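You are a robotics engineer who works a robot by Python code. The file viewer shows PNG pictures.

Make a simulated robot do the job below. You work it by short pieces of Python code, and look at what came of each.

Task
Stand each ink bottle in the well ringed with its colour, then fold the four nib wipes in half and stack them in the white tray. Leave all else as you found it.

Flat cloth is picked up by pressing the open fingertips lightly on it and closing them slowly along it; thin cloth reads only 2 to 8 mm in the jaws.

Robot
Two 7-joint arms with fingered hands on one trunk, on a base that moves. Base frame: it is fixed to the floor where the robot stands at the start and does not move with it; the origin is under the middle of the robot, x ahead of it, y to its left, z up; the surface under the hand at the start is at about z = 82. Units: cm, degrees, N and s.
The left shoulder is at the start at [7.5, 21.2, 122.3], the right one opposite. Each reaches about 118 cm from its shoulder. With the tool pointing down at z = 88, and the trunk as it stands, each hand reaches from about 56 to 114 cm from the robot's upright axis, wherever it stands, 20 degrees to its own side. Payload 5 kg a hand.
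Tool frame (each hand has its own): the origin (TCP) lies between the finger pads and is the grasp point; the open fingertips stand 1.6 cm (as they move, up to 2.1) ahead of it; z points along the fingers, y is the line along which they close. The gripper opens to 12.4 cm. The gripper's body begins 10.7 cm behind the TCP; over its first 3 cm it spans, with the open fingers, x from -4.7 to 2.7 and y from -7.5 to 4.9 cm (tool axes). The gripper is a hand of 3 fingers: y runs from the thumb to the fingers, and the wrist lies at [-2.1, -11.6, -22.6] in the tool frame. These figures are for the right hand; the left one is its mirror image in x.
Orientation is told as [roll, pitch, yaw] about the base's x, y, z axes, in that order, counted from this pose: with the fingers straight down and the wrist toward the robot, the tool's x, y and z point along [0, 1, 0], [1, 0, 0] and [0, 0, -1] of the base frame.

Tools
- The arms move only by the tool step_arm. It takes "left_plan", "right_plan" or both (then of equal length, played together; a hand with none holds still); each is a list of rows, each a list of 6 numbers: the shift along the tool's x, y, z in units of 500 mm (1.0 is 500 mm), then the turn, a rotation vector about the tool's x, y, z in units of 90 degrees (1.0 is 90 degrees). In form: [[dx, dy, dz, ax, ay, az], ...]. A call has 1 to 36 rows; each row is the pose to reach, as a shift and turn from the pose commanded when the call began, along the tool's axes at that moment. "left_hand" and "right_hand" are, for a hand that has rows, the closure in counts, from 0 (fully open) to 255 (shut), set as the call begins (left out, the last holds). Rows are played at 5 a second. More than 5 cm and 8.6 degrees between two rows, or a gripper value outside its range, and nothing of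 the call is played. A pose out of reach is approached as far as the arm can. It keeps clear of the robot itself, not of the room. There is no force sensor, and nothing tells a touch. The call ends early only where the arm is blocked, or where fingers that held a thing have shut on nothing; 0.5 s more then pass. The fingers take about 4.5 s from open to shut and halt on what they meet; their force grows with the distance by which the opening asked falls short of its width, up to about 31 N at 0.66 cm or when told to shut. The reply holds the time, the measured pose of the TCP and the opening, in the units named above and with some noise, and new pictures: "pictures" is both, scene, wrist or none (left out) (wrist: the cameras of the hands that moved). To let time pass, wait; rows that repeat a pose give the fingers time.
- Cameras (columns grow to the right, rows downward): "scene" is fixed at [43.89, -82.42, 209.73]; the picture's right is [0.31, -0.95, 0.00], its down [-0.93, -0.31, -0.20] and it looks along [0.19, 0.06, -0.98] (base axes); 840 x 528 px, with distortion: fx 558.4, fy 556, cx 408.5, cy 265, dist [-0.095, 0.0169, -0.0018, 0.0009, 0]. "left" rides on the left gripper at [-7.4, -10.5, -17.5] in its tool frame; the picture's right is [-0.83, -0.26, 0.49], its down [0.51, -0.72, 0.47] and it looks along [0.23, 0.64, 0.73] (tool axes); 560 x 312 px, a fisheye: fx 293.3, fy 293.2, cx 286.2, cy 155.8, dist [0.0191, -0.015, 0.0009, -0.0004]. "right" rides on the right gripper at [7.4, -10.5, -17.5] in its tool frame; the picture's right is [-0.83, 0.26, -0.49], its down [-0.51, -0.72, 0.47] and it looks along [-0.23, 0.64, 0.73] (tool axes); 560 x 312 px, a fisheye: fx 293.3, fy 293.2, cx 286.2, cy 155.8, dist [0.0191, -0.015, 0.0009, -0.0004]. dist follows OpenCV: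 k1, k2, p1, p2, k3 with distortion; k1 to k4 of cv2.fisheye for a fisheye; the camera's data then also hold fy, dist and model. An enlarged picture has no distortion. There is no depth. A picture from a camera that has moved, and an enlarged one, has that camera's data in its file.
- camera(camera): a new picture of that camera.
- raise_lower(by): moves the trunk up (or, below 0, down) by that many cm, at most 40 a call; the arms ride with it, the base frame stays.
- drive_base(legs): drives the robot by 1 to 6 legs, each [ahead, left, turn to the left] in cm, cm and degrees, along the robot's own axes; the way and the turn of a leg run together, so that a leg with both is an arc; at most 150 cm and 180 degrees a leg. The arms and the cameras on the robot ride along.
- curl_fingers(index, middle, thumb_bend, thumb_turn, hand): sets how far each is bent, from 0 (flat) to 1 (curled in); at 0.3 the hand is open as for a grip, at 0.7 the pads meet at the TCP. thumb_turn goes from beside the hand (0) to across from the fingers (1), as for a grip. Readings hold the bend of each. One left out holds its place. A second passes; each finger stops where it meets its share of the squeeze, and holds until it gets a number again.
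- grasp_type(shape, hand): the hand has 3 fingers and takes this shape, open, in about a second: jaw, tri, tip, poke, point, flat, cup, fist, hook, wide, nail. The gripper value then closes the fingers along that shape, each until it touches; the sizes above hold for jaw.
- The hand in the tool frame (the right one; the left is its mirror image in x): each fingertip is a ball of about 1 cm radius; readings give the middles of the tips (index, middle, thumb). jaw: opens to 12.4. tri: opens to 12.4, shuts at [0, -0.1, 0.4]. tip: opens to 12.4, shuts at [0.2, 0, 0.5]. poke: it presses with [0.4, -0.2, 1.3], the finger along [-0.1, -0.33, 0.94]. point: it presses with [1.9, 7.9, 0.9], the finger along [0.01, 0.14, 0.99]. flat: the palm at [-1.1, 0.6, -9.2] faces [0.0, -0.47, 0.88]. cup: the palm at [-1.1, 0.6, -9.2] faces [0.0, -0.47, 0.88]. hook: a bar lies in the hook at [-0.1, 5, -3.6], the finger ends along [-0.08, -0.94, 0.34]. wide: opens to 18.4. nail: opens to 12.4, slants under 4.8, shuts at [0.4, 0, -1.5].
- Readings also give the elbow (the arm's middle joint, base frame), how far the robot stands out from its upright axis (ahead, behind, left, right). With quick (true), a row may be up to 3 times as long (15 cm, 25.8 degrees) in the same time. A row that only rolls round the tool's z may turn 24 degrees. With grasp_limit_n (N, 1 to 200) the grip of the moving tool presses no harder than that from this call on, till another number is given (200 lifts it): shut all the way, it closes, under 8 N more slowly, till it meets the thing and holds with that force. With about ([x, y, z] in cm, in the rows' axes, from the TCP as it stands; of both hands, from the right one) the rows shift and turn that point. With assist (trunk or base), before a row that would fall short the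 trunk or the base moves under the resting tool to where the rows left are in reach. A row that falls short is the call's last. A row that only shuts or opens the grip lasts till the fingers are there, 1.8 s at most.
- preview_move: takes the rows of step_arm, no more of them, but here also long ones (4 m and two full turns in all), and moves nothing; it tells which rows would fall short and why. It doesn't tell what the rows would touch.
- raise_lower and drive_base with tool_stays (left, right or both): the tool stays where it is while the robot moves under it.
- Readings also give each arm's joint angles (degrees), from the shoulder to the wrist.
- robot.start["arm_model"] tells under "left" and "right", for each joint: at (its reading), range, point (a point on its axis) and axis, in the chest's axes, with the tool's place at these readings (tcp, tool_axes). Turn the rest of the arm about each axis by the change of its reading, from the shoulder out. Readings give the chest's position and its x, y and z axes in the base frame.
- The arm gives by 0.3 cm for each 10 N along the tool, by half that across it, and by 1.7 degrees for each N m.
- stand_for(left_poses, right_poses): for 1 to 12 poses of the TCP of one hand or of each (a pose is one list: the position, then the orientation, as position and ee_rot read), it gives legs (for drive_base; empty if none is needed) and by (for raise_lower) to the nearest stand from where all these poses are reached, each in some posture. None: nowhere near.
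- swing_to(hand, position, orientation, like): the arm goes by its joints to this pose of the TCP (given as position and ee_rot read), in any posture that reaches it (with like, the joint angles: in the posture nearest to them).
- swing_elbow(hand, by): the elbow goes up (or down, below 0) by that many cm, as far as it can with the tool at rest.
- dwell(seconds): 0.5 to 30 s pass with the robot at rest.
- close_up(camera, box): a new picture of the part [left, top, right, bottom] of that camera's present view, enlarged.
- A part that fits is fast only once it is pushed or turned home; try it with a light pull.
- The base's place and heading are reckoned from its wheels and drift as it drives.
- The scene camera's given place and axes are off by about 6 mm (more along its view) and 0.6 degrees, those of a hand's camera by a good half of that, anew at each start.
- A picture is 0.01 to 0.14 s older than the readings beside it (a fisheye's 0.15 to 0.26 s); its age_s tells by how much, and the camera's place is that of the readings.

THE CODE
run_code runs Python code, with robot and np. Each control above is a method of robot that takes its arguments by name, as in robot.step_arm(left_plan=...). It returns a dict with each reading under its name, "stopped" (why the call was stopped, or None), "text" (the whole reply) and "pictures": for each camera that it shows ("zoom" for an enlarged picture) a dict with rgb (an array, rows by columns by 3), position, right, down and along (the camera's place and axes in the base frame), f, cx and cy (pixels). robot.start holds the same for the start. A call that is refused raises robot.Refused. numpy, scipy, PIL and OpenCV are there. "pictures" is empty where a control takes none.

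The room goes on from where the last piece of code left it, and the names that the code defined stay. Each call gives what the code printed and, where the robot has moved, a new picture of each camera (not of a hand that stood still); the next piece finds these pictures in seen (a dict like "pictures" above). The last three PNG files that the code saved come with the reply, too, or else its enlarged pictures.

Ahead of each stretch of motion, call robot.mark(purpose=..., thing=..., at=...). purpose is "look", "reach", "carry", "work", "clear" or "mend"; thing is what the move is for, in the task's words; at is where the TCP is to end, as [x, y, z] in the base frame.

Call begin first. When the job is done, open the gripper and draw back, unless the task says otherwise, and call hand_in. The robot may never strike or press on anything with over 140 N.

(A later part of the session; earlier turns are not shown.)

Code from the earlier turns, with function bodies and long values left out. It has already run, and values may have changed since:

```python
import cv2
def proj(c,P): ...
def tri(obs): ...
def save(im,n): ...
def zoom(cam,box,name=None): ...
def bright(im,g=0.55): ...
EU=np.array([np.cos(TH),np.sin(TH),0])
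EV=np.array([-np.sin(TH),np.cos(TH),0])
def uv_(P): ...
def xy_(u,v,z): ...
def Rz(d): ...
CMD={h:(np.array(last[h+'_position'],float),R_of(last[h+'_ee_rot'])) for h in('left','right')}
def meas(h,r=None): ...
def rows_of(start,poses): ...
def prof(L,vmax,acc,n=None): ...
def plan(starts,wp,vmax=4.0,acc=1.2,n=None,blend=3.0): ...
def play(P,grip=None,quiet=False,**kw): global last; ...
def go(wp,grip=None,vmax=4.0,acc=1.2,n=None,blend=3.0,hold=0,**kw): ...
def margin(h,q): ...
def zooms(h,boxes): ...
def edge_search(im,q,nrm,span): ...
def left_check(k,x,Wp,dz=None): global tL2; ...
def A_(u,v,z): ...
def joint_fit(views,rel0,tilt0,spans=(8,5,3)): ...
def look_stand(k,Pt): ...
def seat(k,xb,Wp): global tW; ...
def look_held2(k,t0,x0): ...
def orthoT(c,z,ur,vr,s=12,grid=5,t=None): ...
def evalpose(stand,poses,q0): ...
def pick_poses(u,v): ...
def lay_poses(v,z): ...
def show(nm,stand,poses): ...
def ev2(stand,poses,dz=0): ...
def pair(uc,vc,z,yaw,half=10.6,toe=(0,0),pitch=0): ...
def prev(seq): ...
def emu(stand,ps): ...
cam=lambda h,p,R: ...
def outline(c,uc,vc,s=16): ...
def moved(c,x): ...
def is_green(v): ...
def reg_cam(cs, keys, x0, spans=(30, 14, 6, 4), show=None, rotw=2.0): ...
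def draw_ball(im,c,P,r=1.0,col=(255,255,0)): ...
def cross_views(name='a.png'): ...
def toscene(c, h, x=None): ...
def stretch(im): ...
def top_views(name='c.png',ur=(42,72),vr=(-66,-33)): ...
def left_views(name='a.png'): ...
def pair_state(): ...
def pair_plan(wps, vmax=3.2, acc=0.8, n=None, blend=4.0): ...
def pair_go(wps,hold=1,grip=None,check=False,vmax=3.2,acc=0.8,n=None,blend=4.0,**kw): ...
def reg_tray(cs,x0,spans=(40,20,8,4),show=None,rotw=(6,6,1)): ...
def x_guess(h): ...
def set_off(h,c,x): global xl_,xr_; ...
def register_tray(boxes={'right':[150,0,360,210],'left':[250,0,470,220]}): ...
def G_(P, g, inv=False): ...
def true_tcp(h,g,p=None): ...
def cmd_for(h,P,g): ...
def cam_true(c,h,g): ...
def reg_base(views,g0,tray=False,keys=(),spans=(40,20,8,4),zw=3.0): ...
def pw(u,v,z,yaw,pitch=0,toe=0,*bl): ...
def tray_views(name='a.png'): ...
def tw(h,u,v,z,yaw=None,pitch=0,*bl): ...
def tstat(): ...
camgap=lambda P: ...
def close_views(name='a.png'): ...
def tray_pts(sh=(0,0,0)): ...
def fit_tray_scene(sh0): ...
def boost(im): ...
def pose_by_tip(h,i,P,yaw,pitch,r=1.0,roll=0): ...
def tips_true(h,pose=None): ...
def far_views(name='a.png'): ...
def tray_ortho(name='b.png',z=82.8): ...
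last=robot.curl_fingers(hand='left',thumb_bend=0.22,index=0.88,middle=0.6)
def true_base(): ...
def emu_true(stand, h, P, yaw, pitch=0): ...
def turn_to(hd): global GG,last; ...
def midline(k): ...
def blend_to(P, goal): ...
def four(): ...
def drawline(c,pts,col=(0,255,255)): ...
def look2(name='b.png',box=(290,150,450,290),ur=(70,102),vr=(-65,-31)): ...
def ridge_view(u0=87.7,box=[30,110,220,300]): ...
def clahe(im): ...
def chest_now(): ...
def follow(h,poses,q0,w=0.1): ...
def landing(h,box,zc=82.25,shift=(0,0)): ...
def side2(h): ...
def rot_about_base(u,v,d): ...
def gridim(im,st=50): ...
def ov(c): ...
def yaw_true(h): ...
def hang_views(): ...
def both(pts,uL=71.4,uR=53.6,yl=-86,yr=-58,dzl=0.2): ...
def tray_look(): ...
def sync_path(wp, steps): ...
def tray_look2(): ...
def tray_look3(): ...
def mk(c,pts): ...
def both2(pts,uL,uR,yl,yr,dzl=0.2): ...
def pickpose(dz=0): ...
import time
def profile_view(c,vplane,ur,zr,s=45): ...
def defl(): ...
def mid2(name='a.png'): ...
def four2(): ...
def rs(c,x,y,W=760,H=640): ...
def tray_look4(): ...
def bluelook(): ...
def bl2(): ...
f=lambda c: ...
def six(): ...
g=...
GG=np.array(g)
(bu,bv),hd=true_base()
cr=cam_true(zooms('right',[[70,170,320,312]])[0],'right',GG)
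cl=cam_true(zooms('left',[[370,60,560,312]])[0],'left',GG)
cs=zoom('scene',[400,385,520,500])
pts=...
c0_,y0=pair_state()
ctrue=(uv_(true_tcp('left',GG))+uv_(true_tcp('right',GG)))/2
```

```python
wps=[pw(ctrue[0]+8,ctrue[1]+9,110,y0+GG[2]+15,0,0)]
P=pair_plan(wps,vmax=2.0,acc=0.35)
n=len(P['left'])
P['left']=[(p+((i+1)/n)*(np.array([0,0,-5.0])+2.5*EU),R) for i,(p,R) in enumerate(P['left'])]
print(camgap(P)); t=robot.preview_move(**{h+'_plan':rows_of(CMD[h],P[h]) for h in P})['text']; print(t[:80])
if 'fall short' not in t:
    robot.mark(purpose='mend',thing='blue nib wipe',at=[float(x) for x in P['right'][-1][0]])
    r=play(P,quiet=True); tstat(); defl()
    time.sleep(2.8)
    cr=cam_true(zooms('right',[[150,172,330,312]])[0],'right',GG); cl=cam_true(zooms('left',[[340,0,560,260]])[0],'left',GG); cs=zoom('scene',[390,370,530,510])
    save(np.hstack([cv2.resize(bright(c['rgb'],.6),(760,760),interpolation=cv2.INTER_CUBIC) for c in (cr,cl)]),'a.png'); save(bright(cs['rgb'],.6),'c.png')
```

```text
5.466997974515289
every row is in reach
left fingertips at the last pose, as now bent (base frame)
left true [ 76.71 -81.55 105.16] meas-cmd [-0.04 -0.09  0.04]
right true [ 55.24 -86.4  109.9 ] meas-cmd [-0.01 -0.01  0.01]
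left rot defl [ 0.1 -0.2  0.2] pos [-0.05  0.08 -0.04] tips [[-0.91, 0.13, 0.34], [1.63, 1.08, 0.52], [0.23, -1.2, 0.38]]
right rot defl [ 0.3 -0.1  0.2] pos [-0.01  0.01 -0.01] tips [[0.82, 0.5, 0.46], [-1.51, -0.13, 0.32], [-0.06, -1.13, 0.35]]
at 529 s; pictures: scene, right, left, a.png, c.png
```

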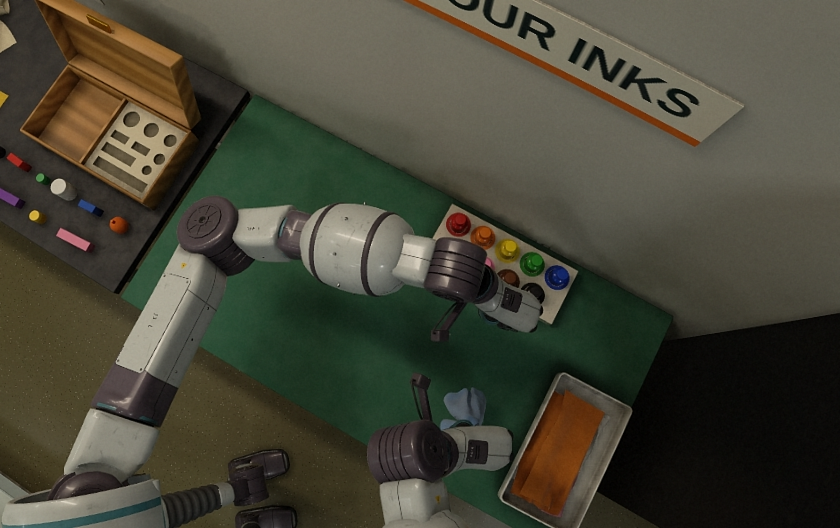

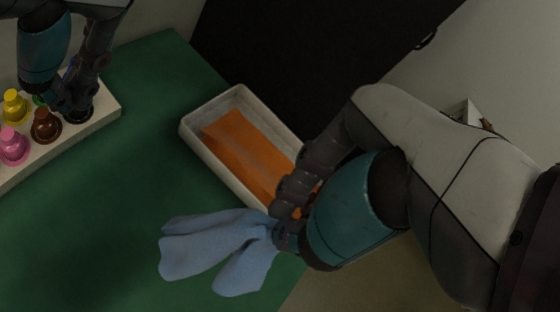

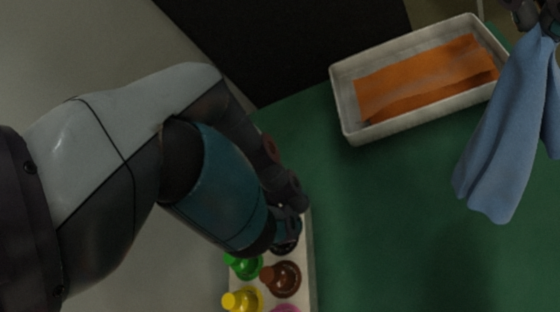

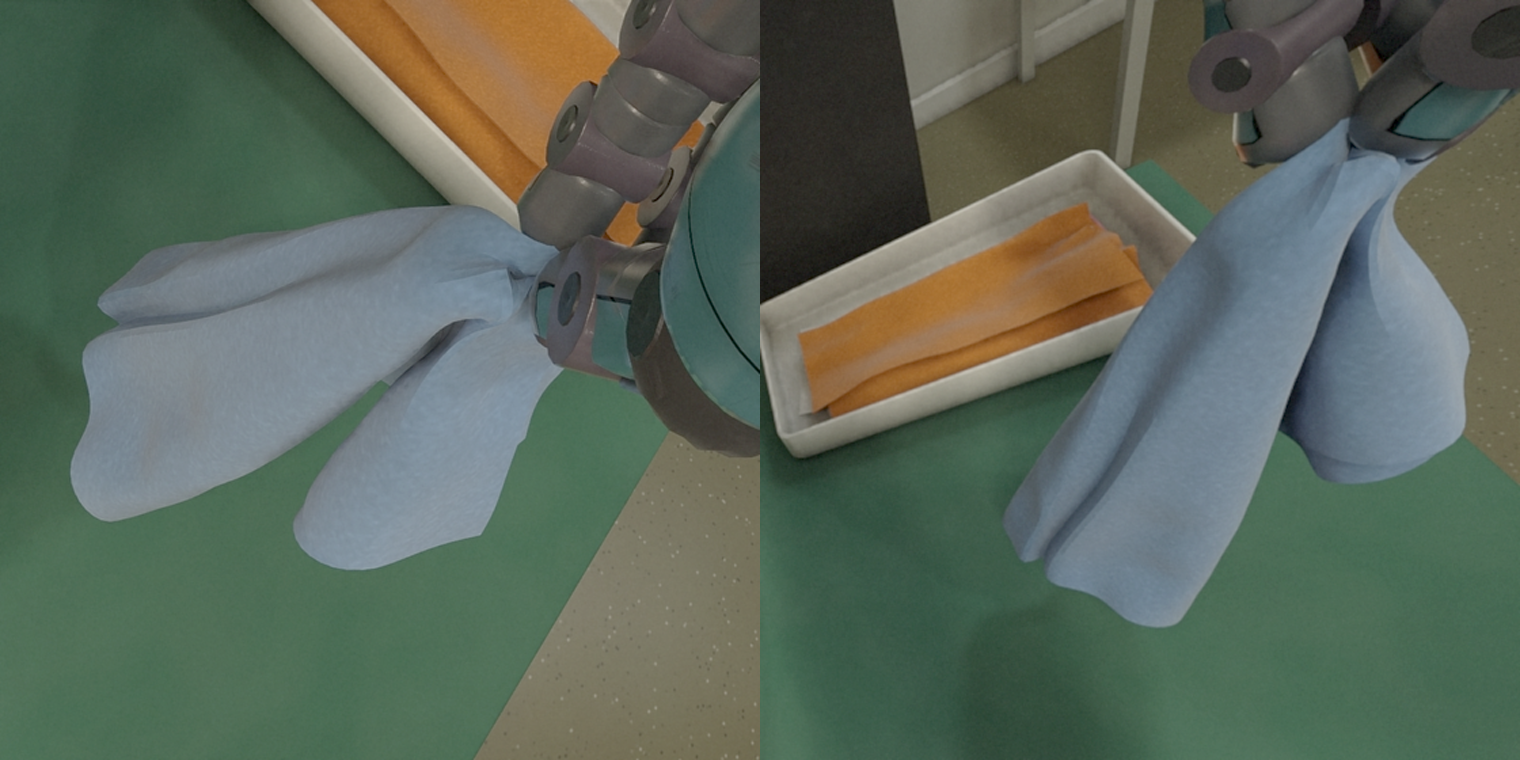

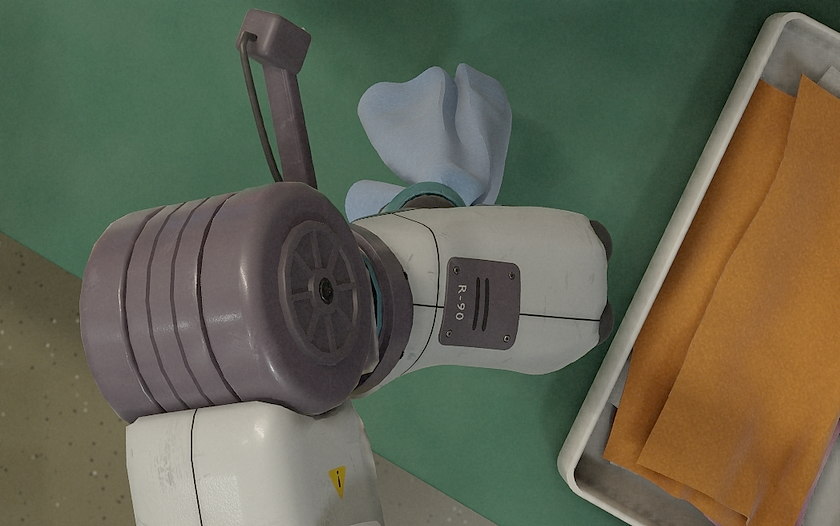

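```python
r7=lambda c,p:rs(c,p[0],p[1],760,760)
pts={'B':[(86,348),(287,578),(437,67)],'C':[(98,305),(267,560),(461,63)],'N':[(90,510),(405,626),(360,105)],'dip':[(90,410),(335,597),(408,82)],'F':[(150,250),(245,520),(498,82)],'nearR':[(482,535),(706,430),None]}
HP={}
for k,(a,b,c) in pts.items():
    obs=[(cr,r7(cr,a)),(cl,r7(cl,b))]+([(cs,c)] if c else [])
    X,e=tri(obs); HP[k]=uv_(X); print(k,uv_(X).round(1),e,'rel',(uv_(X)-uv_(true_tcp('right',GG))).round(1))
print(yaw_true('right'),yaw_true('left'))
save(np.hstack([bright(orthoT(c,88.5,(48,70),(-97,-75),26),.6) for c in (cr,cl,cs)]),'a.png')
```

```text
B [ 62.7 -84.   87.1] [0.2, 0.24, 0.42] rel [  7.4   2.4 -22.8]
C [ 63.4 -85.   88. ] [0.19, 0.37, 0.53] rel [  8.2   1.4 -21.9]
N [ 58.5 -81.   86.3] [0.18, 0.3, 0.48] rel [  3.3   5.4 -23.6]
dip [ 61.  -82.8  86.9] [0.17, 0.39, 0.55] rel [  5.7   3.6 -23. ]
F [ 63.7 -87.4  88.3] [0.18, 0.31, 0.4] rel [  8.4  -1.  -21.6]
nearR [ 49.7 -84.9  95.5] [1.11, 1.11] rel [ -5.5   1.5 -14.4]
-69.81470316408569 -74.11470316408567
at 529 s; pictures: a.png
```

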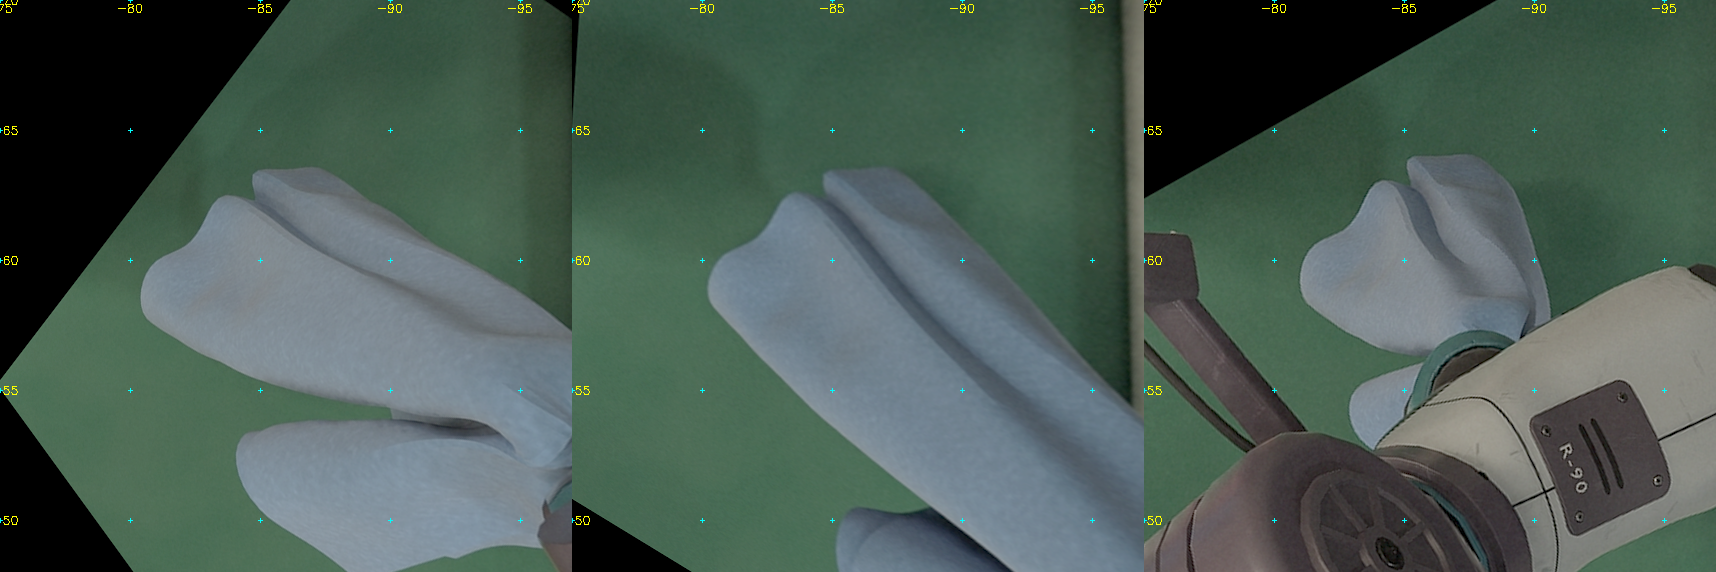

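```python
def az(a): return np.cos(np.radians(a))*EU+np.sin(np.radians(a))*EV
def Rside(a,tau):
    z=-az(a)*np.cos(np.radians(tau))-np.array([0,0,np.sin(np.radians(tau))]); y=az(a-90); return Rz(-GG[2])@np.c_[np.cross(y,z),y,z]
def lside(P,a,tau): return (cmd_for('left',P,GG),Rside(a,tau))
print(np.round(Rside(90-74.1,90)-CMD['left'][1],2))
AP=true_tcp('right',GG); DY=45.0
pl=uv_(true_tcp('left',GG))-uv_(AP); r0=np.hypot(pl[0],pl[1]); a0=np.degrees(np.arctan2(pl[1],pl[0])); print(r0,a0,pl)
f=prof(34,2.2,0.35,None); P={'left':[],'right':[]}
for q in f:
    P['right'].append((CMD['right'][0],Rz(DY*q)@CMD['right'][1]))
    a=a0+(14+DY+9-a0)*q; rr_=r0+(16.0-r0)*q**2; z=AP[2]+pl[2]+(-15.2-pl[2])*q
    Pw=AP+az(a)*rr_; Pw[2]=z
    P['left'].append(lside(Pw,15.9+(20+DY-15.9)*q,90+(27-90)*q))
print(len(f),camgap(P)); print(robot.preview_move(**{h+'_plan':rows_of(CMD[h],P[h]) for h in P})['text'][:700])
ch=(np.array(last['chest position']),np.array(last['chest axes']).T)
for h in P:
    o=follow(h,P[h],np.array(last[h+'_joint angles']))
    for q,e,pts in o[::5]+o[-1:]: print(h,q.round(0),round(e,2),round(margin(h,q)),[uv_(G_(p,GG)).round(0).tolist() for p in pts[[3,4,6]]])
```

```text
[[-0.    0.   -0.  ]
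 [ 0.   -0.    0.01]
 [-0.   -0.01 -0.  ]]
22.001881668613468 12.738979466952237 [21.46  4.85 -4.74]
22 9.60805958830762
every row is in reach
left fingertips at the last pose, as now bent (base frame): [[49.4, -81.3, 95.0], [50.7, -81.0, 92.8], [48.7, -80.0, 94.1]]
right fingertips at the last pose, as now bent (base frame): [[42.8, -93.7, 109.2], [40.9, -95.3, 109.4], [41.0, -93.5, 109.4]]
left [ 87.  63. -44.  97.  76. -73.   4.] 0.0 42 [[63.0, -30.0, 113.0], [69.0, -42.0, 117.0], [76.0, -73.0, 123.0]]
left [ 81.  69. -41. 100.  83. -67.  13.] 0.0 44 [[62.0, -24.0, 114.0], [69.0, -37.0, 117.0], [77.0, -68.0, 120.0]]
left [ 64.  84. -39. 109.  96. -43.  30.] 0.0 35 [[58.0, -14.0, 119.0], [65.0, -27.0, 118.0], [74.0, -60.0, 114.0]]
left [ 52.  96. -47. 121.  84.  -7.  62.] 0.0 23 [[55.0, -10.0, 126.0], [61.0, -22.0, 120.0], [66.0, -54.0, 106.0]]
left [ 126.   95. -126.  127.  -21.  -10.  169.] 0.0 3 [[53.0, -8.0, 121.0], [58.0, -20.0, 114.0], [61.0, -53.0, 101.0]]
left [ 127.   95. -128.  127.  -23.  -10.  171.] 0.0 1 [[53.0, -8.0, 121.0], [57.0, -20.0, 114.0], [61.0, -53.0, 101.0]]
right [135.   4. -96.  97.  71. -96. 110.] 0.0 19 [[13.0, -102.0, 137.0], [27.0, -95.0, 136.0], [50.0, -79.0, 128.0]]
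right [135.   6. -96.  99.  69. -92. 104.] 0.0 23 [[12.0, -103.0, 136.0], [25.0, -96.0, 136.0], [50.0, -80.0, 128.0]]
right [134.  10. -96. 102.  67. -84.  91.] 0.0 31 [[10.0, -105.0, 136.0], [23.0, -98.0, 135.0], [48.0, -81.0, 128.0]]
right [133.  13. -95. 103.  67. -75.  78.] 0.0 36 [[8.0, -106.0, 135.0], [21.0, -100.0, 135.0], [47.0, -83.0, 128.0]]
right [132.  15. -94. 104.  68. -71.  69.] 0.0 38 [[7.0, -107.0, 134.0], [20.0, -101.0, 134.0], [47.0, -85.0, 128.0]]
right [132.  15. -94. 104.  68. -70.  69.] 0.0 38 [[7.0, -107.0, 134.0], [20.0, -101.0, 134.0], [47.0, -85.0, 128.0]]
at 529 s; pictures: scene
```

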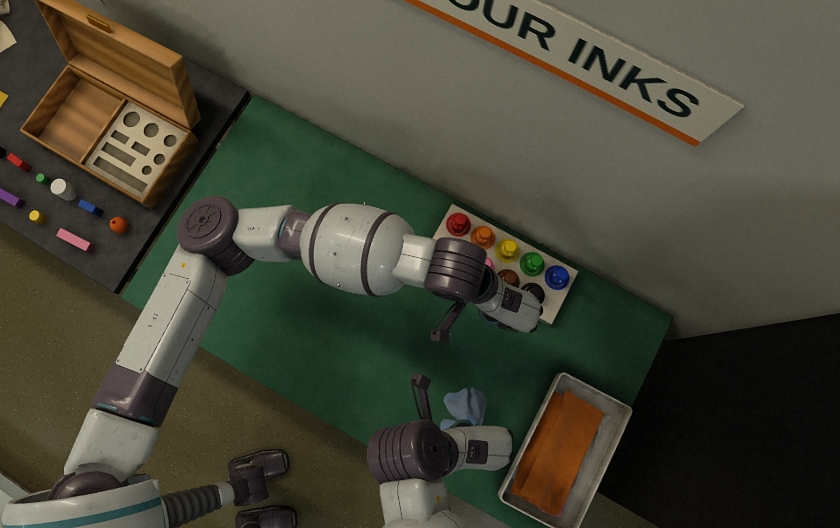

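```python
def leftpath(DY,tau,rend=16.0,dz=-15.0,extra=True):
    f=prof(26,2.2,0.35,None); P={'left':[],'right':[]}
    for q in f:
        P['right'].append((CMD['right'][0],Rz(DY*q)@CMD['right'][1]))
        a=a0+(14+DY+9-a0)*q; rr_=r0+(rend-r0)*q**2; z=AP[2]+pl[2]+(dz-pl[2])*q
        Pw=AP+az(a)*rr_; Pw[2]=z
        P['left'].append(lside(Pw,15.9+(20+DY-15.9)*q,90+(tau-90)*q))
    if extra:
        p,R=P['left'][-1]
        for k in range(1,6): P['left'].append((p+R[:,2]*2*k,R)); P['right'].append(P['right'][-1])
    return P
for DY,tau in ((0,27),(0,38),(15,30),(25,35)):
    P=leftpath(DY,tau); print(DY,tau,robot.preview_move(**{h+'_plan':rows_of(CMD[h],P[h]) for h in P})['text'][:150].split('\n')[0])
    o=follow('left',P['left'],np.array(last['left_joint angles']))
    for q,e,pts in [o[8],o[-6],o[-1]]: print('  ',q.round(0),round(e,2),round(margin('left',q)),[uv_(G_(p,GG)).round(0).tolist() for p in pts[[3,4,6]]])
```

```text
0 27 every row is in reach
   [ 77.  63. -38.  87. 102. -68.  -0.] 0.0 47 [[62.0, -28.0, 110.0], [71.0, -39.0, 112.0], [82.0, -69.0, 115.0]]
   [ 61.  59. -30.  80. 129. -66.  -4.] 0.0 35 [[59.0, -27.0, 103.0], [69.0, -37.0, 102.0], [83.0, -67.0, 101.0]]
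   [ 55.  58. -32.  90. 126. -55.  -2.] 0.0 38 [[57.0, -26.0, 100.0], [66.0, -38.0, 99.0], [75.0, -70.0, 97.0]]
0 38 every row is in reach
   [ 78.  64. -39.  90.  97. -68.   1.] 0.0 47 [[62.0, -28.0, 111.0], [70.0, -39.0, 113.0], [81.0, -70.0, 116.0]]
   [ 64.  62. -33.  85. 121. -63.  -3.] 0.0 43 [[60.0, -26.0, 105.0], [69.0, -37.0, 105.0], [82.0, -67.0, 104.0]]
   [ 58.  60. -35.  93. 117. -53.  -0.] 0.0 47 [[58.0, -25.0, 103.0], [66.0, -37.0, 101.0], [74.0, -70.0, 98.0]]
15 30 every row is in reach
   [ 73.  69. -37.  95.  99. -62.   8.] 0.0 49 [[61.0, -23.0, 112.0], [69.0, -35.0, 114.0], [80.0, -66.0, 115.0]]
   [ 47.  73. -28.  98. 133. -40.   1.] 0.0 31 [[57.0, -17.0, 110.0], [66.0, -28.0, 107.0], [77.0, -60.0, 102.0]]
   [ 49.  69. -35. 104. 123. -31.   8.] 0.0 40 [[57.0, -19.0, 106.0], [64.0, -31.0, 103.0], [70.0, -65.0, 97.0]]
25 35 every row is in reach
   [ 72.  73. -38. 100.  95. -58.  16.] 0.0 44 [[60.0, -20.0, 114.0], [68.0, -33.0, 115.0], [78.0, -65.0, 116.0]]
   [ 46.  85. -36. 110. 130. -21.   9.] 0.0 34 [[57.0, -13.0, 118.0], [64.0, -25.0, 114.0], [71.0, -57.0, 103.0]]
   [ 55.  77. -48. 113. 100. -15.  35.] 0.0 31 [[58.0, -16.0, 112.0], [63.0, -29.0, 107.0], [66.0, -63.0, 98.0]]
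at 529 s; pictures: scene
```

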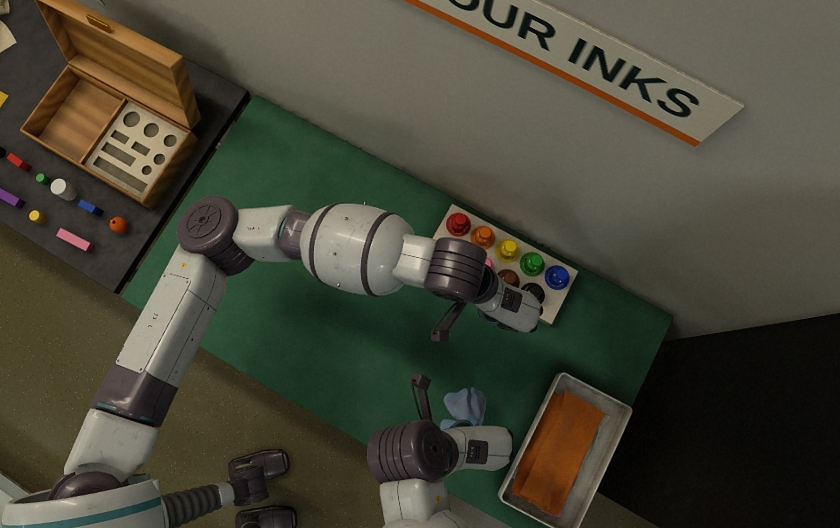

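```python
AZ,TAU=20.0,30.0
VP=xy_(62.2,-84.5,90.8)
def lgr(depth,lat=0.0,w2=2.2,up=0.0):
    R=Rz(GG[2])@Rside(AZ,TAU); return lside(VP-R[:,1]*(w2+lat)+R[:,2]*(depth-0.5)-R[:,0]*up,AZ,TAU)
wp={'left':[lgr(-6.0)]}
P=plan(CMD,wp,2.4,0.45,None,3.0); print(len(P['left']))
t=robot.preview_move(left_plan=rows_of(CMD['left'],P['left']))['text']; print(t[:80])
o=follow('left',P['left'],np.array(last['left_joint angles']))
for (q,e,pts),(p,R) in list(zip(o,P['left']))[::3]: print('  ',q.round(0),[uv_(G_(p_,GG)).round(0).tolist() for p_ in pts[[3,6]]],uv_(true_tcp('left',GG,p)).round(1))
if 'fall short' not in t:
    robot.mark(purpose='mend',thing='blue nib wipe',at=[float(x) for x in P['left'][-1][0]])
    r=play(P,{'left':205},quiet=True); tstat(); defl()
    time.sleep(1.0)
    cr=cam_true(zooms('right',[[110,172,300,312]])[0],'right',GG); cl=cam_true(zooms('left',[[230,100,430,300]])[0],'left',GG); cs=zoom('scene',[430,350,520,440])
    save(np.hstack([cv2.resize(bright(c['rgb'],.6),(760,760),interpolation=cv2.INTER_CUBIC) for c in (cr,cl)]),'a.png'); save(bright(cs['rgb'],.6),'c.png')
```

```text
21
every row is in reach
left fingertips at the last pose, as now bent (base frame)
   [ 87.  63. -43.  98.  76. -72.   4.] [[63.0, -30.0, 113.0], [76.0, -73.0, 123.0]] [ 76.7 -81.5 105.1]
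   [ 85.  64. -42.  97.  81. -71.   4.] [[63.0, -29.0, 113.0], [77.0, -72.0, 122.0]] [ 75.8 -81.4 104.1]
   [ 81.  64. -40.  95.  90. -68.   4.] [[62.0, -28.0, 111.0], [78.0, -71.0, 119.0]] [ 74.  -81.2 102.1]
   [ 76.  64. -38.  93. 100. -65.   3.] [[61.0, -27.0, 110.0], [79.0, -70.0, 115.0]] [ 72.1 -81.   99.9]
   [ 70.  64. -36.  91. 110. -62.   1.] [[61.0, -26.0, 108.0], [80.0, -69.0, 110.0]] [ 70.1 -80.8  97.8]
   [ 64.  63. -33.  88. 120. -61.  -1.] [[60.0, -25.0, 106.0], [80.0, -68.0, 105.0]] [ 68.2 -80.6  95.7]
   [ 60.  61. -31.  87. 126. -61.  -2.] [[59.0, -25.0, 104.0], [80.0, -67.0, 102.0]] [ 67.  -80.5  94.3]
left true [ 66.78 -80.51  94.05] meas-cmd [ 0.04 -0.01  0.  ]
right true [ 55.23 -86.4  109.9 ] meas-cmd [-0.02 -0.01  0.01]
left rot defl [-0.04 -0.    0.09] pos [ 0.01  0.02 -0.03] tips [[-0.74, 2.12, 0.46], [1.6, 2.12, 0.49], [0.1, -2.26, 0.4]]
right rot defl [ 0.2 -0.1  0.3] pos [-0.02  0.   -0.01] tips [[0.82, 0.5, 0.46], [-1.51, -0.13, 0.32], [-0.06, -1.13, 0.35]]
at 534 s; pictures: scene, left, a.png, c.png
```

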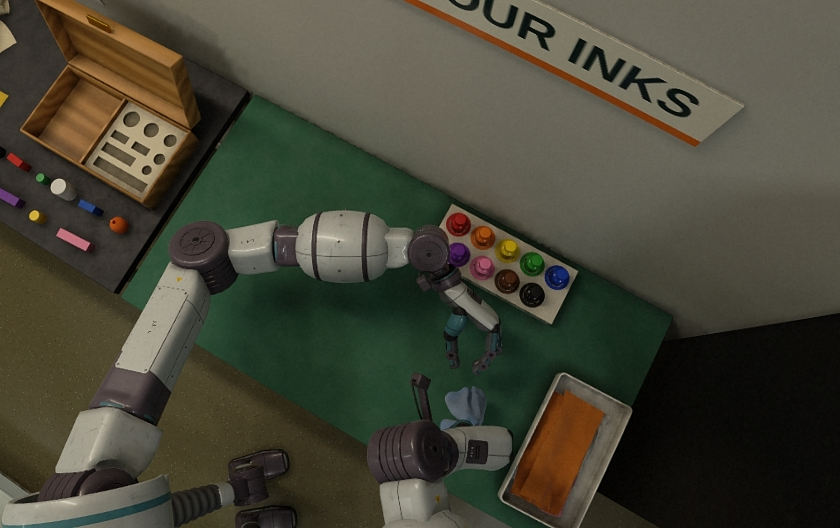

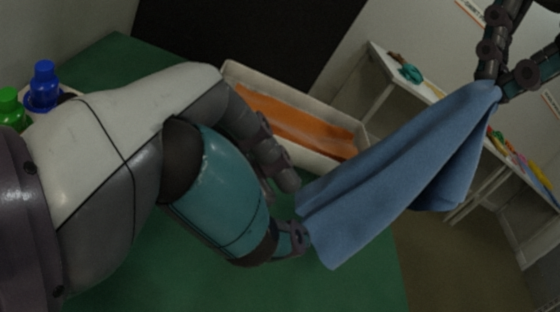

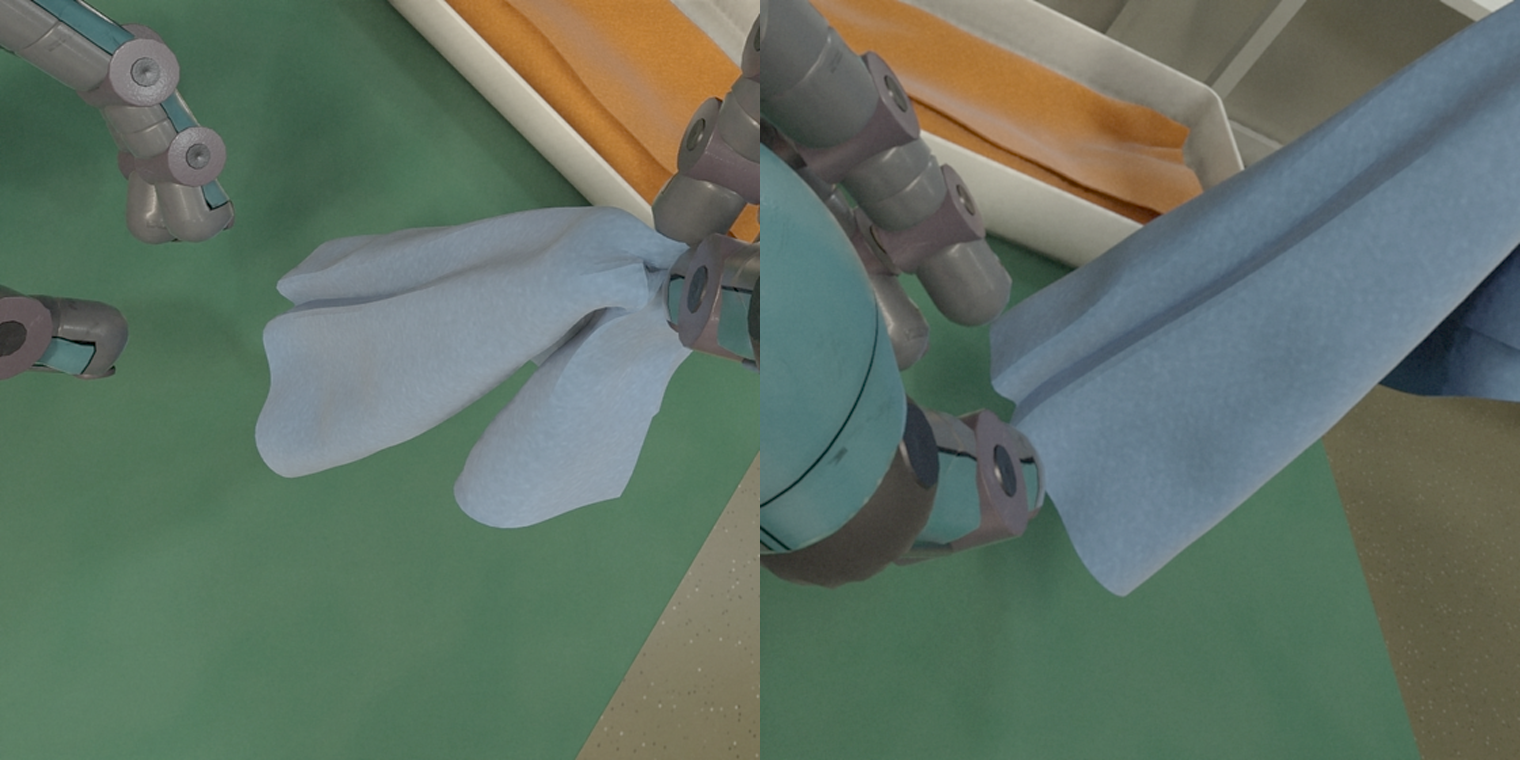

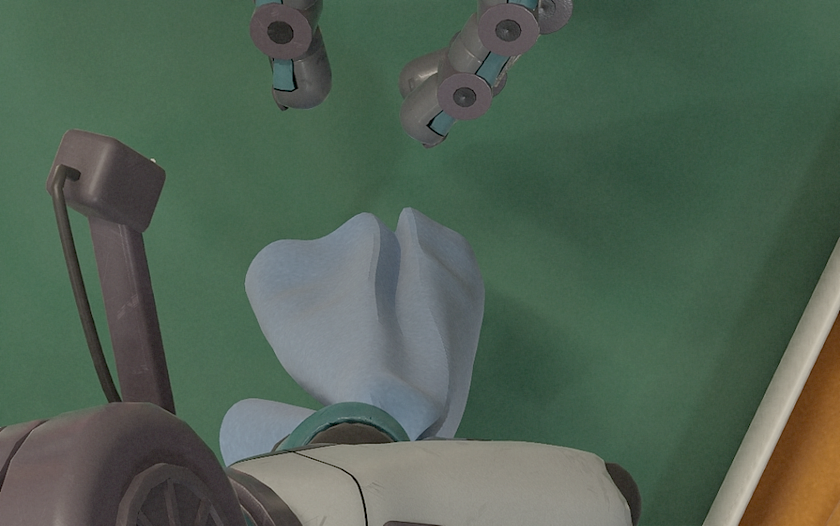

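```python
def tipsW(pose): 
    p,R=pose; return [true_tcp('left',GG,p)+Rz(GG[2])@R@np.array(t) for t in last['left_fingertips']]
def overlay(views,poses,name='a.png',S=620):
    ims=[]
    for c in views:
        H_,W_=c['rgb'].shape[:2]; k=S/H_; im=cv2.resize(bright(c['rgb'],.6),None,fx=k,fy=k,interpolation=cv2.INTER_CUBIC)
        for j,ps in enumerate(poses):
            for i,t in enumerate(tipsW(ps)):
                q=proj(c,t); rad=c['f']/np.linalg.norm(t-c['position'])*k
                cv2.circle(im,(int(q[0]*k),int(q[1]*k)),int(rad),[(255,0,0),(255,255,0),(0,255,0),(255,0,255)][j%4],1)
        if W_>H_: o=(im.shape[1]-S)//2; im=im[:,o:o+S]
        ims.append(im[:S])
    save(np.hstack(ims),name)
overlay([cr,cl,cs],[meas('left'),lgr(0.0),lgr(2.0)])
pts={'C':[(277,287),(233,385),(407,208)],'N':[(280,475),(362,596),(247,275)]}
for k,(a,b,c) in pts.items():
    X,e=tri([(cr,r7(cr,a)),(cl,r7(cl,b)),(cs,c)]); print(k,uv_(X).round(1),e)
```

```text
C [ 63.7 -84.7  89.6] [0.34, 0.29, 0.6]
N [ 58.6 -80.8  88. ] [0.31, 0.39, 0.69]
at 534 s; pictures: a.png
```

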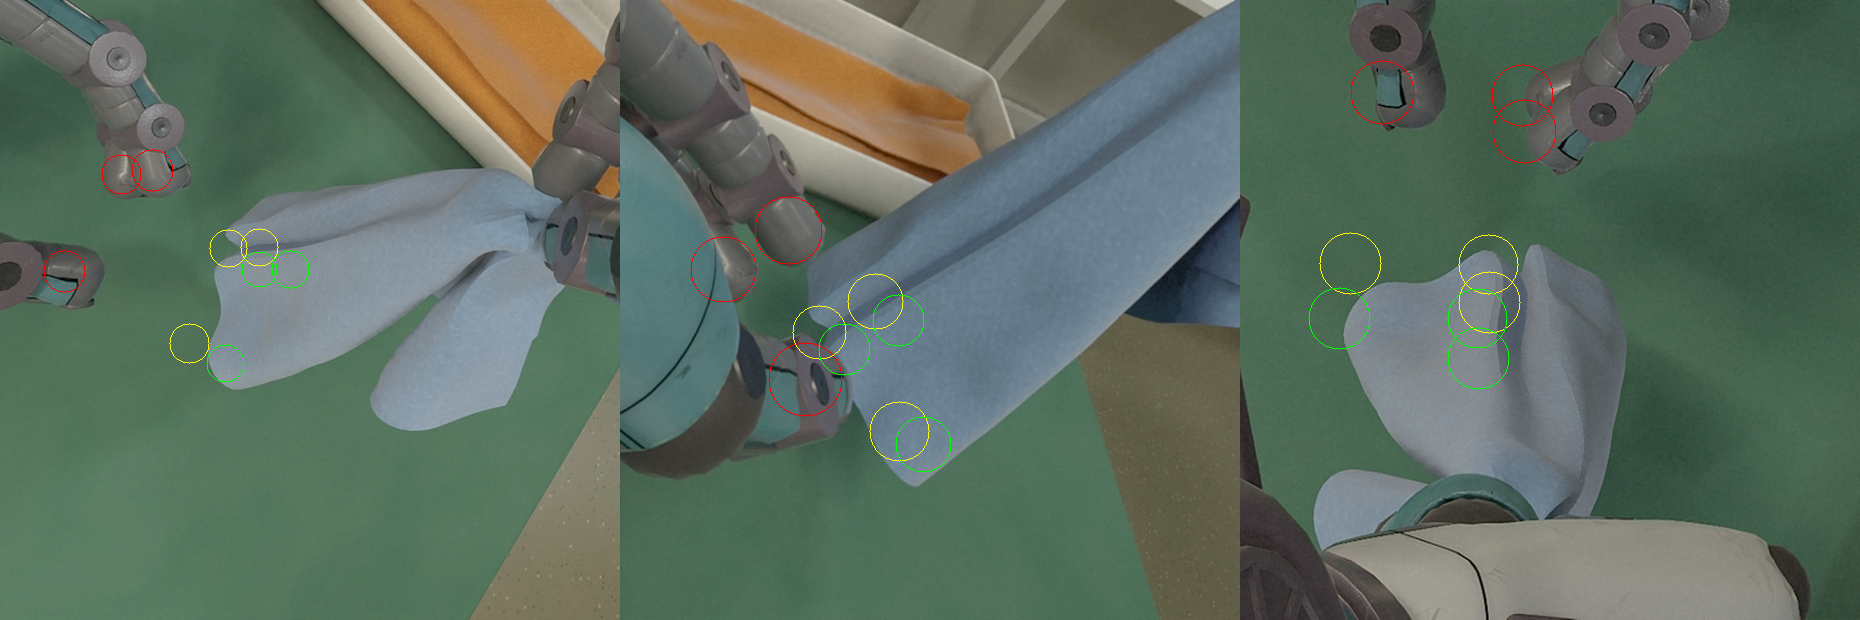

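```python
wp={'left':[lgr(-2.5,0,2.15,1.7)+(2.0,),lgr(0.6,0,2.15,1.7)]}
robot.mark(purpose='reach',thing='blue nib wipe',at=[float(x) for x in wp['left'][-1][0]])
r=go(wp,vmax=0.9,acc=0.25,hold=0,quiet=True); tstat()
time.sleep(1.5)
def air3():
    cr=cam_true(zooms('right',[[120,185,250,312]])[0],'right',GG); cl=cam_true(zooms('left',[[240,140,390,290]])[0],'left',GG); cs=zoom('scene',[435,365,500,430])
    k=640/cs['rgb'].shape[0]; s=cv2.resize(bright(cs['rgb'],.6),None,fx=k,fy=k,interpolation=cv2.INTER_CUBIC); o=(s.shape[1]-640)//2
    save(np.hstack([cv2.resize(bright(c['rgb'],.6),(640,640),interpolation=cv2.INTER_CUBIC) for c in (cr,cl)]+[s[:640,o:o+640]]),'a.png'); return cr,cl,cs
cr,cl,cs=air3()
```

```text
left true [ 60.59 -82.84  92.23] meas-cmd [-0.   -0.04  0.01]
right true [ 55.23 -86.4  109.9 ] meas-cmd [-0.02 -0.01  0.01]
at 537 s; pictures: scene, left, a.png
```

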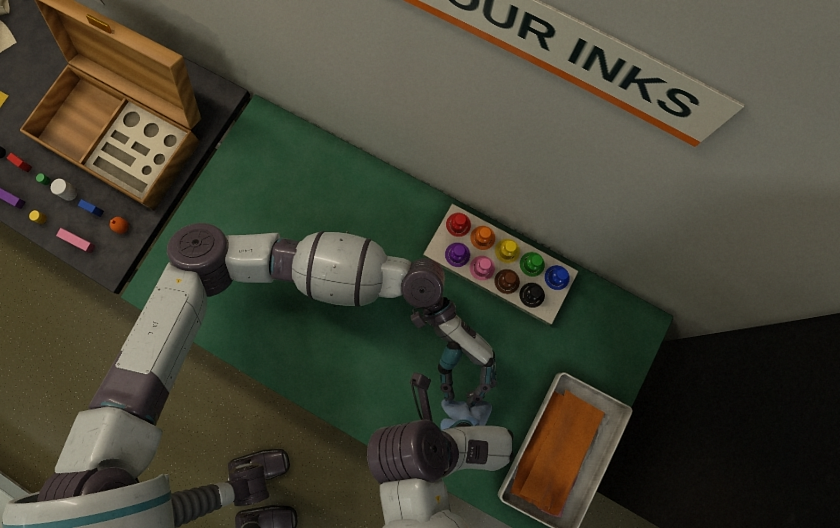

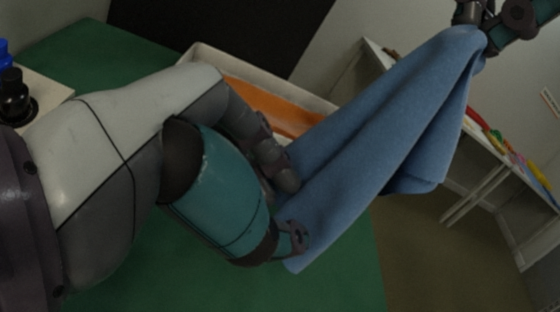

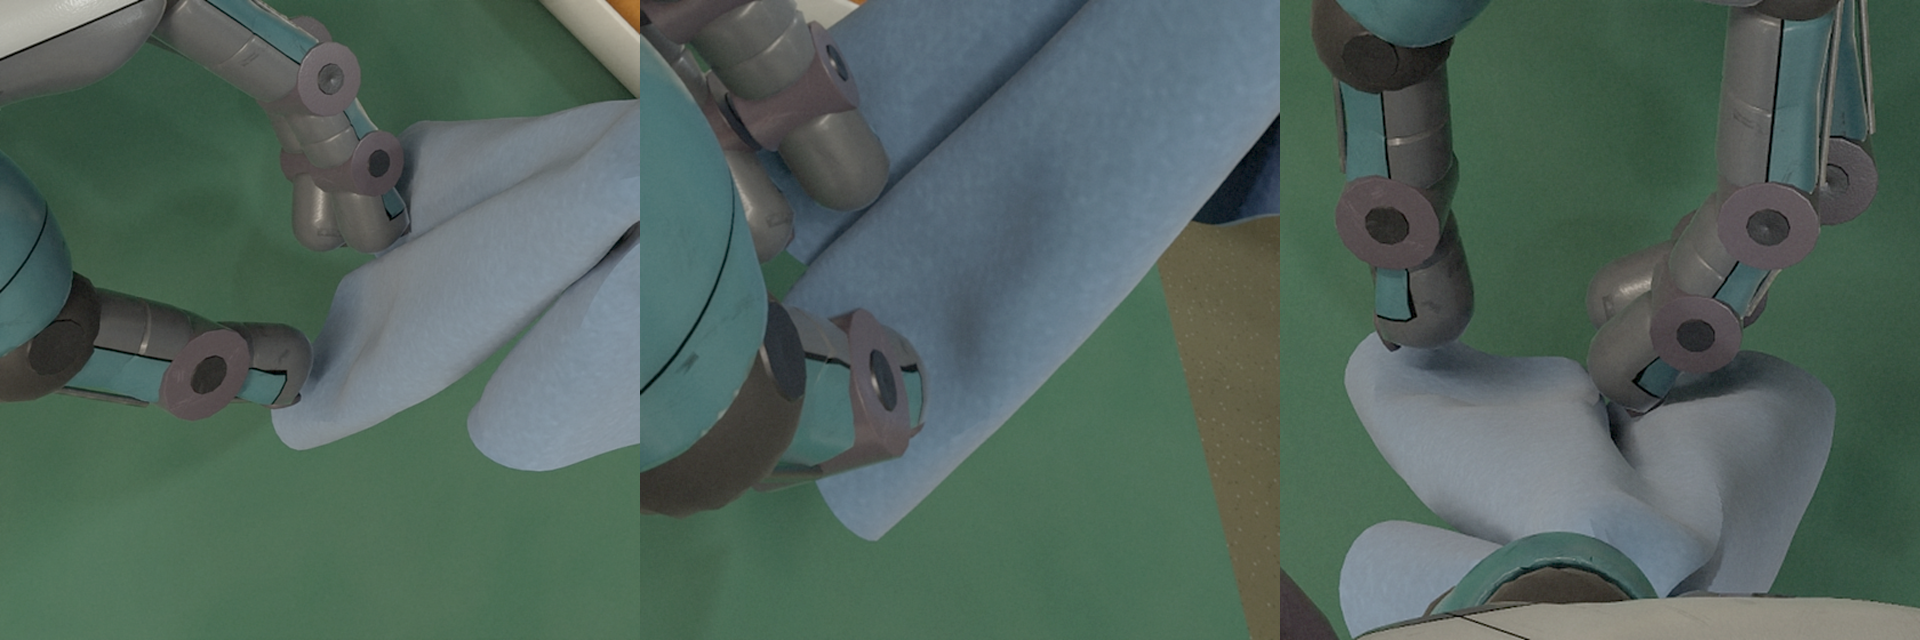

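```python
Pl=xy_(70.0,-80.5,95.0)
wp={'left':[lgr(-3.5,0,2.15,1.7)+(2.0,),lside(Pl,22,8)],'right':[(CMD['right'][0]+[0,0,11.0],CMD['right'][1])]}
P=plan(CMD,wp,1.5,0.3,None,3.0); print({h:len(P[h]) for h in P})
t=robot.preview_move(**{h+'_plan':rows_of(CMD[h],P[h]) for h in P})['text']; print(t[:200])
ch=(np.array(last['chest position']),np.array(last['chest axes']).T)
for h in P:
    o=follow(h,P[h],np.array(last[h+'_joint angles']))
    for (q,e,pts),(p,R) in list(zip(o,P[h]))[::4]+[(o[-1],P[h][-1])]: print(h,q.round(0),round(margin(h,q)),[uv_(G_(p_,GG)).round(0).tolist() for p_ in pts[[3,4,6]]],uv_(true_tcp(h,GG,p)).round(1))
```

```text
{'left': 17, 'right': 17}
every row is in reach
left fingertips at the last pose, as now bent (base frame): [[56.8, -93.0, 95.4], [57.2, -93.1, 93.0], [56.1, -88.7, 94.5]]
right fingertips at the last pose, as now bent (base f
left [ 56.  60. -32.  94. 123. -54.   1.] 41 [[58.0, -25.0, 102.0], [66.0, -37.0, 101.0], [73.0, -69.0, 99.0]] [ 60.7 -82.8  92.3]
left [ 58.  61. -31.  91. 125. -57.   0.] 39 [[58.0, -25.0, 103.0], [67.0, -36.0, 102.0], [76.0, -68.0, 101.0]] [ 63.5 -81.8  94. ]
left [ 57.  58. -29.  84. 133. -62.  -3.] 31 [[58.0, -26.0, 101.0], [68.0, -37.0, 100.0], [80.0, -67.0, 99.0]] [ 66.5 -81.1  94.6]
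left [ 57.  55. -26.  77. 139. -67.  -4.] 25 [[57.0, -28.0, 99.0], [68.0, -37.0, 97.0], [83.0, -66.0, 96.0]] [ 69.  -80.7  94.9]
left [ 57.  54. -26.  74. 141. -69.  -4.] 23 [[57.0, -28.0, 99.0], [68.0, -38.0, 96.0], [84.0, -66.0, 95.0]] [ 70.  -80.5  95. ]
left [ 57.  54. -26.  74. 141. -69.  -4.] 23 [[57.0, -28.0, 99.0], [68.0, -38.0, 96.0], [84.0, -66.0, 95.0]] [ 70.  -80.5  95. ]
right [135.   4. -96.  97.  71. -96. 110.] 19 [[13.0, -102.0, 137.0], [27.0, -95.0, 136.0], [51.0, -79.0, 128.0]] [ 55.3 -86.4 110. ]
right [136.   4. -95.  96.  72. -97. 109.] 18 [[13.0, -101.0, 138.0], [26.0, -95.0, 137.0], [51.0, -79.0, 130.0]] [ 55.3 -86.4 112.2]
right [138.   4. -93.  95.  74. -99. 107.] 16 [[13.0, -101.0, 139.0], [26.0, -95.0, 140.0], [51.0, -79.0, 134.0]] [ 55.3 -86.4 115.8]
right [ 140.    4.  -91.   93.   76. -100.  105.] 15 [[12.0, -100.0, 141.0], [26.0, -94.0, 142.0], [51.0, -79.0, 137.0]] [ 55.3 -86.4 119.4]
right [ 141.    4.  -91.   93.   77. -100.  104.] 15 [[12.0, -100.0, 142.0], [26.0, -94.0, 143.0], [51.0, -79.0, 139.0]] [ 55.3 -86.4 120.9]
right [ 141.    4.  -91.   93.   77. -100.  104.] 15 [[12.0, -100.0, 142.0], [26.0, -94.0, 143.0], [51.0, -79.0, 139.0]] [ 55.3 -86.4 120.9]
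at 537 s; pictures: scene
```

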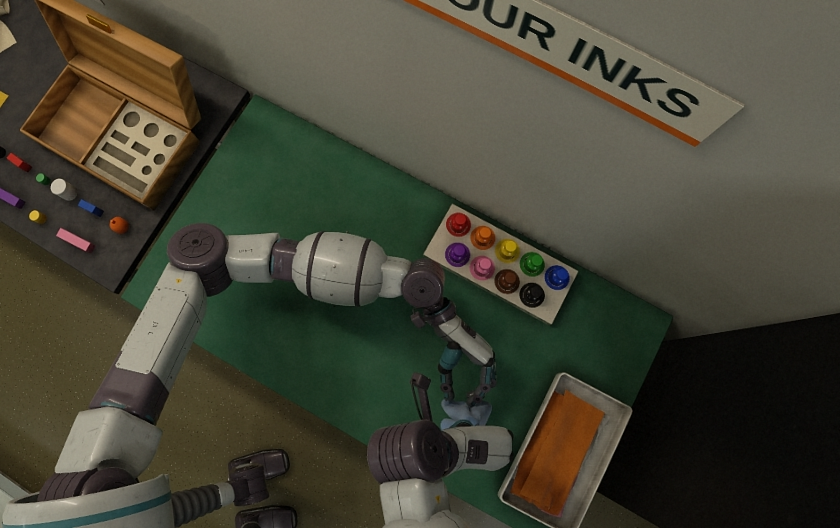

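```python
Pl=xy_(66.0,-81.0,96.5)
wp={'left':[lgr(-3.0,0,2.15,1.7)+(2.0,),lside(Pl,24,10)],'right':[(CMD['right'][0]+[0,0,13.0],CMD['right'][1])]}
P=plan(CMD,wp,1.5,0.3,None,3.0)
t=robot.preview_move(**{h+'_plan':rows_of(CMD[h],P[h]) for h in P})['text']; print(t[:100])
o=follow('left',P['left'],np.array(last['left_joint angles'])); q,e,pts=o[-1]; print(q.round(0),[uv_(G_(p_,GG)).round(0).tolist() for p_ in pts[[3,4,6]]])
if 'fall short' not in t:
    robot.mark(purpose='mend',thing='blue nib wipe',at=[float(x) for x in P['left'][-1][0]])
    r=play(P,{'left':150},quiet=True); tstat()
    time.sleep(2.8)
    cl=cam_true(zooms('left',[[300,40,560,300]])[0],'left',GG); cr=cam_true(zooms('right',[[130,172,310,312]])[0],'right',GG)
    save(cv2.resize(bright(cl['rgb'],.55),(1000,1000),interpolation=cv2.INTER_CUBIC),'a.png'); save(bright(cr['rgb'],.6),'b.png')
```

```text
every row is in reach
left fingertips at the last pose, as now bent (base frame): [[52.9, -92.9, 96.
[ 52.  57. -25.  85. 141. -60.  -1.] [[56.0, -25.0, 100.0], [66.0, -36.0, 98.0], [79.0, -66.0, 97.0]]
left true [ 65.98 -80.98  96.46] meas-cmd [-0.02  0.02 -0.04]
right true [ 55.26 -86.42 122.88] meas-cmd [ 0.   -0.03 -0.01]
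at 540 s; pictures: scene, right, left, a.png, b.png
```

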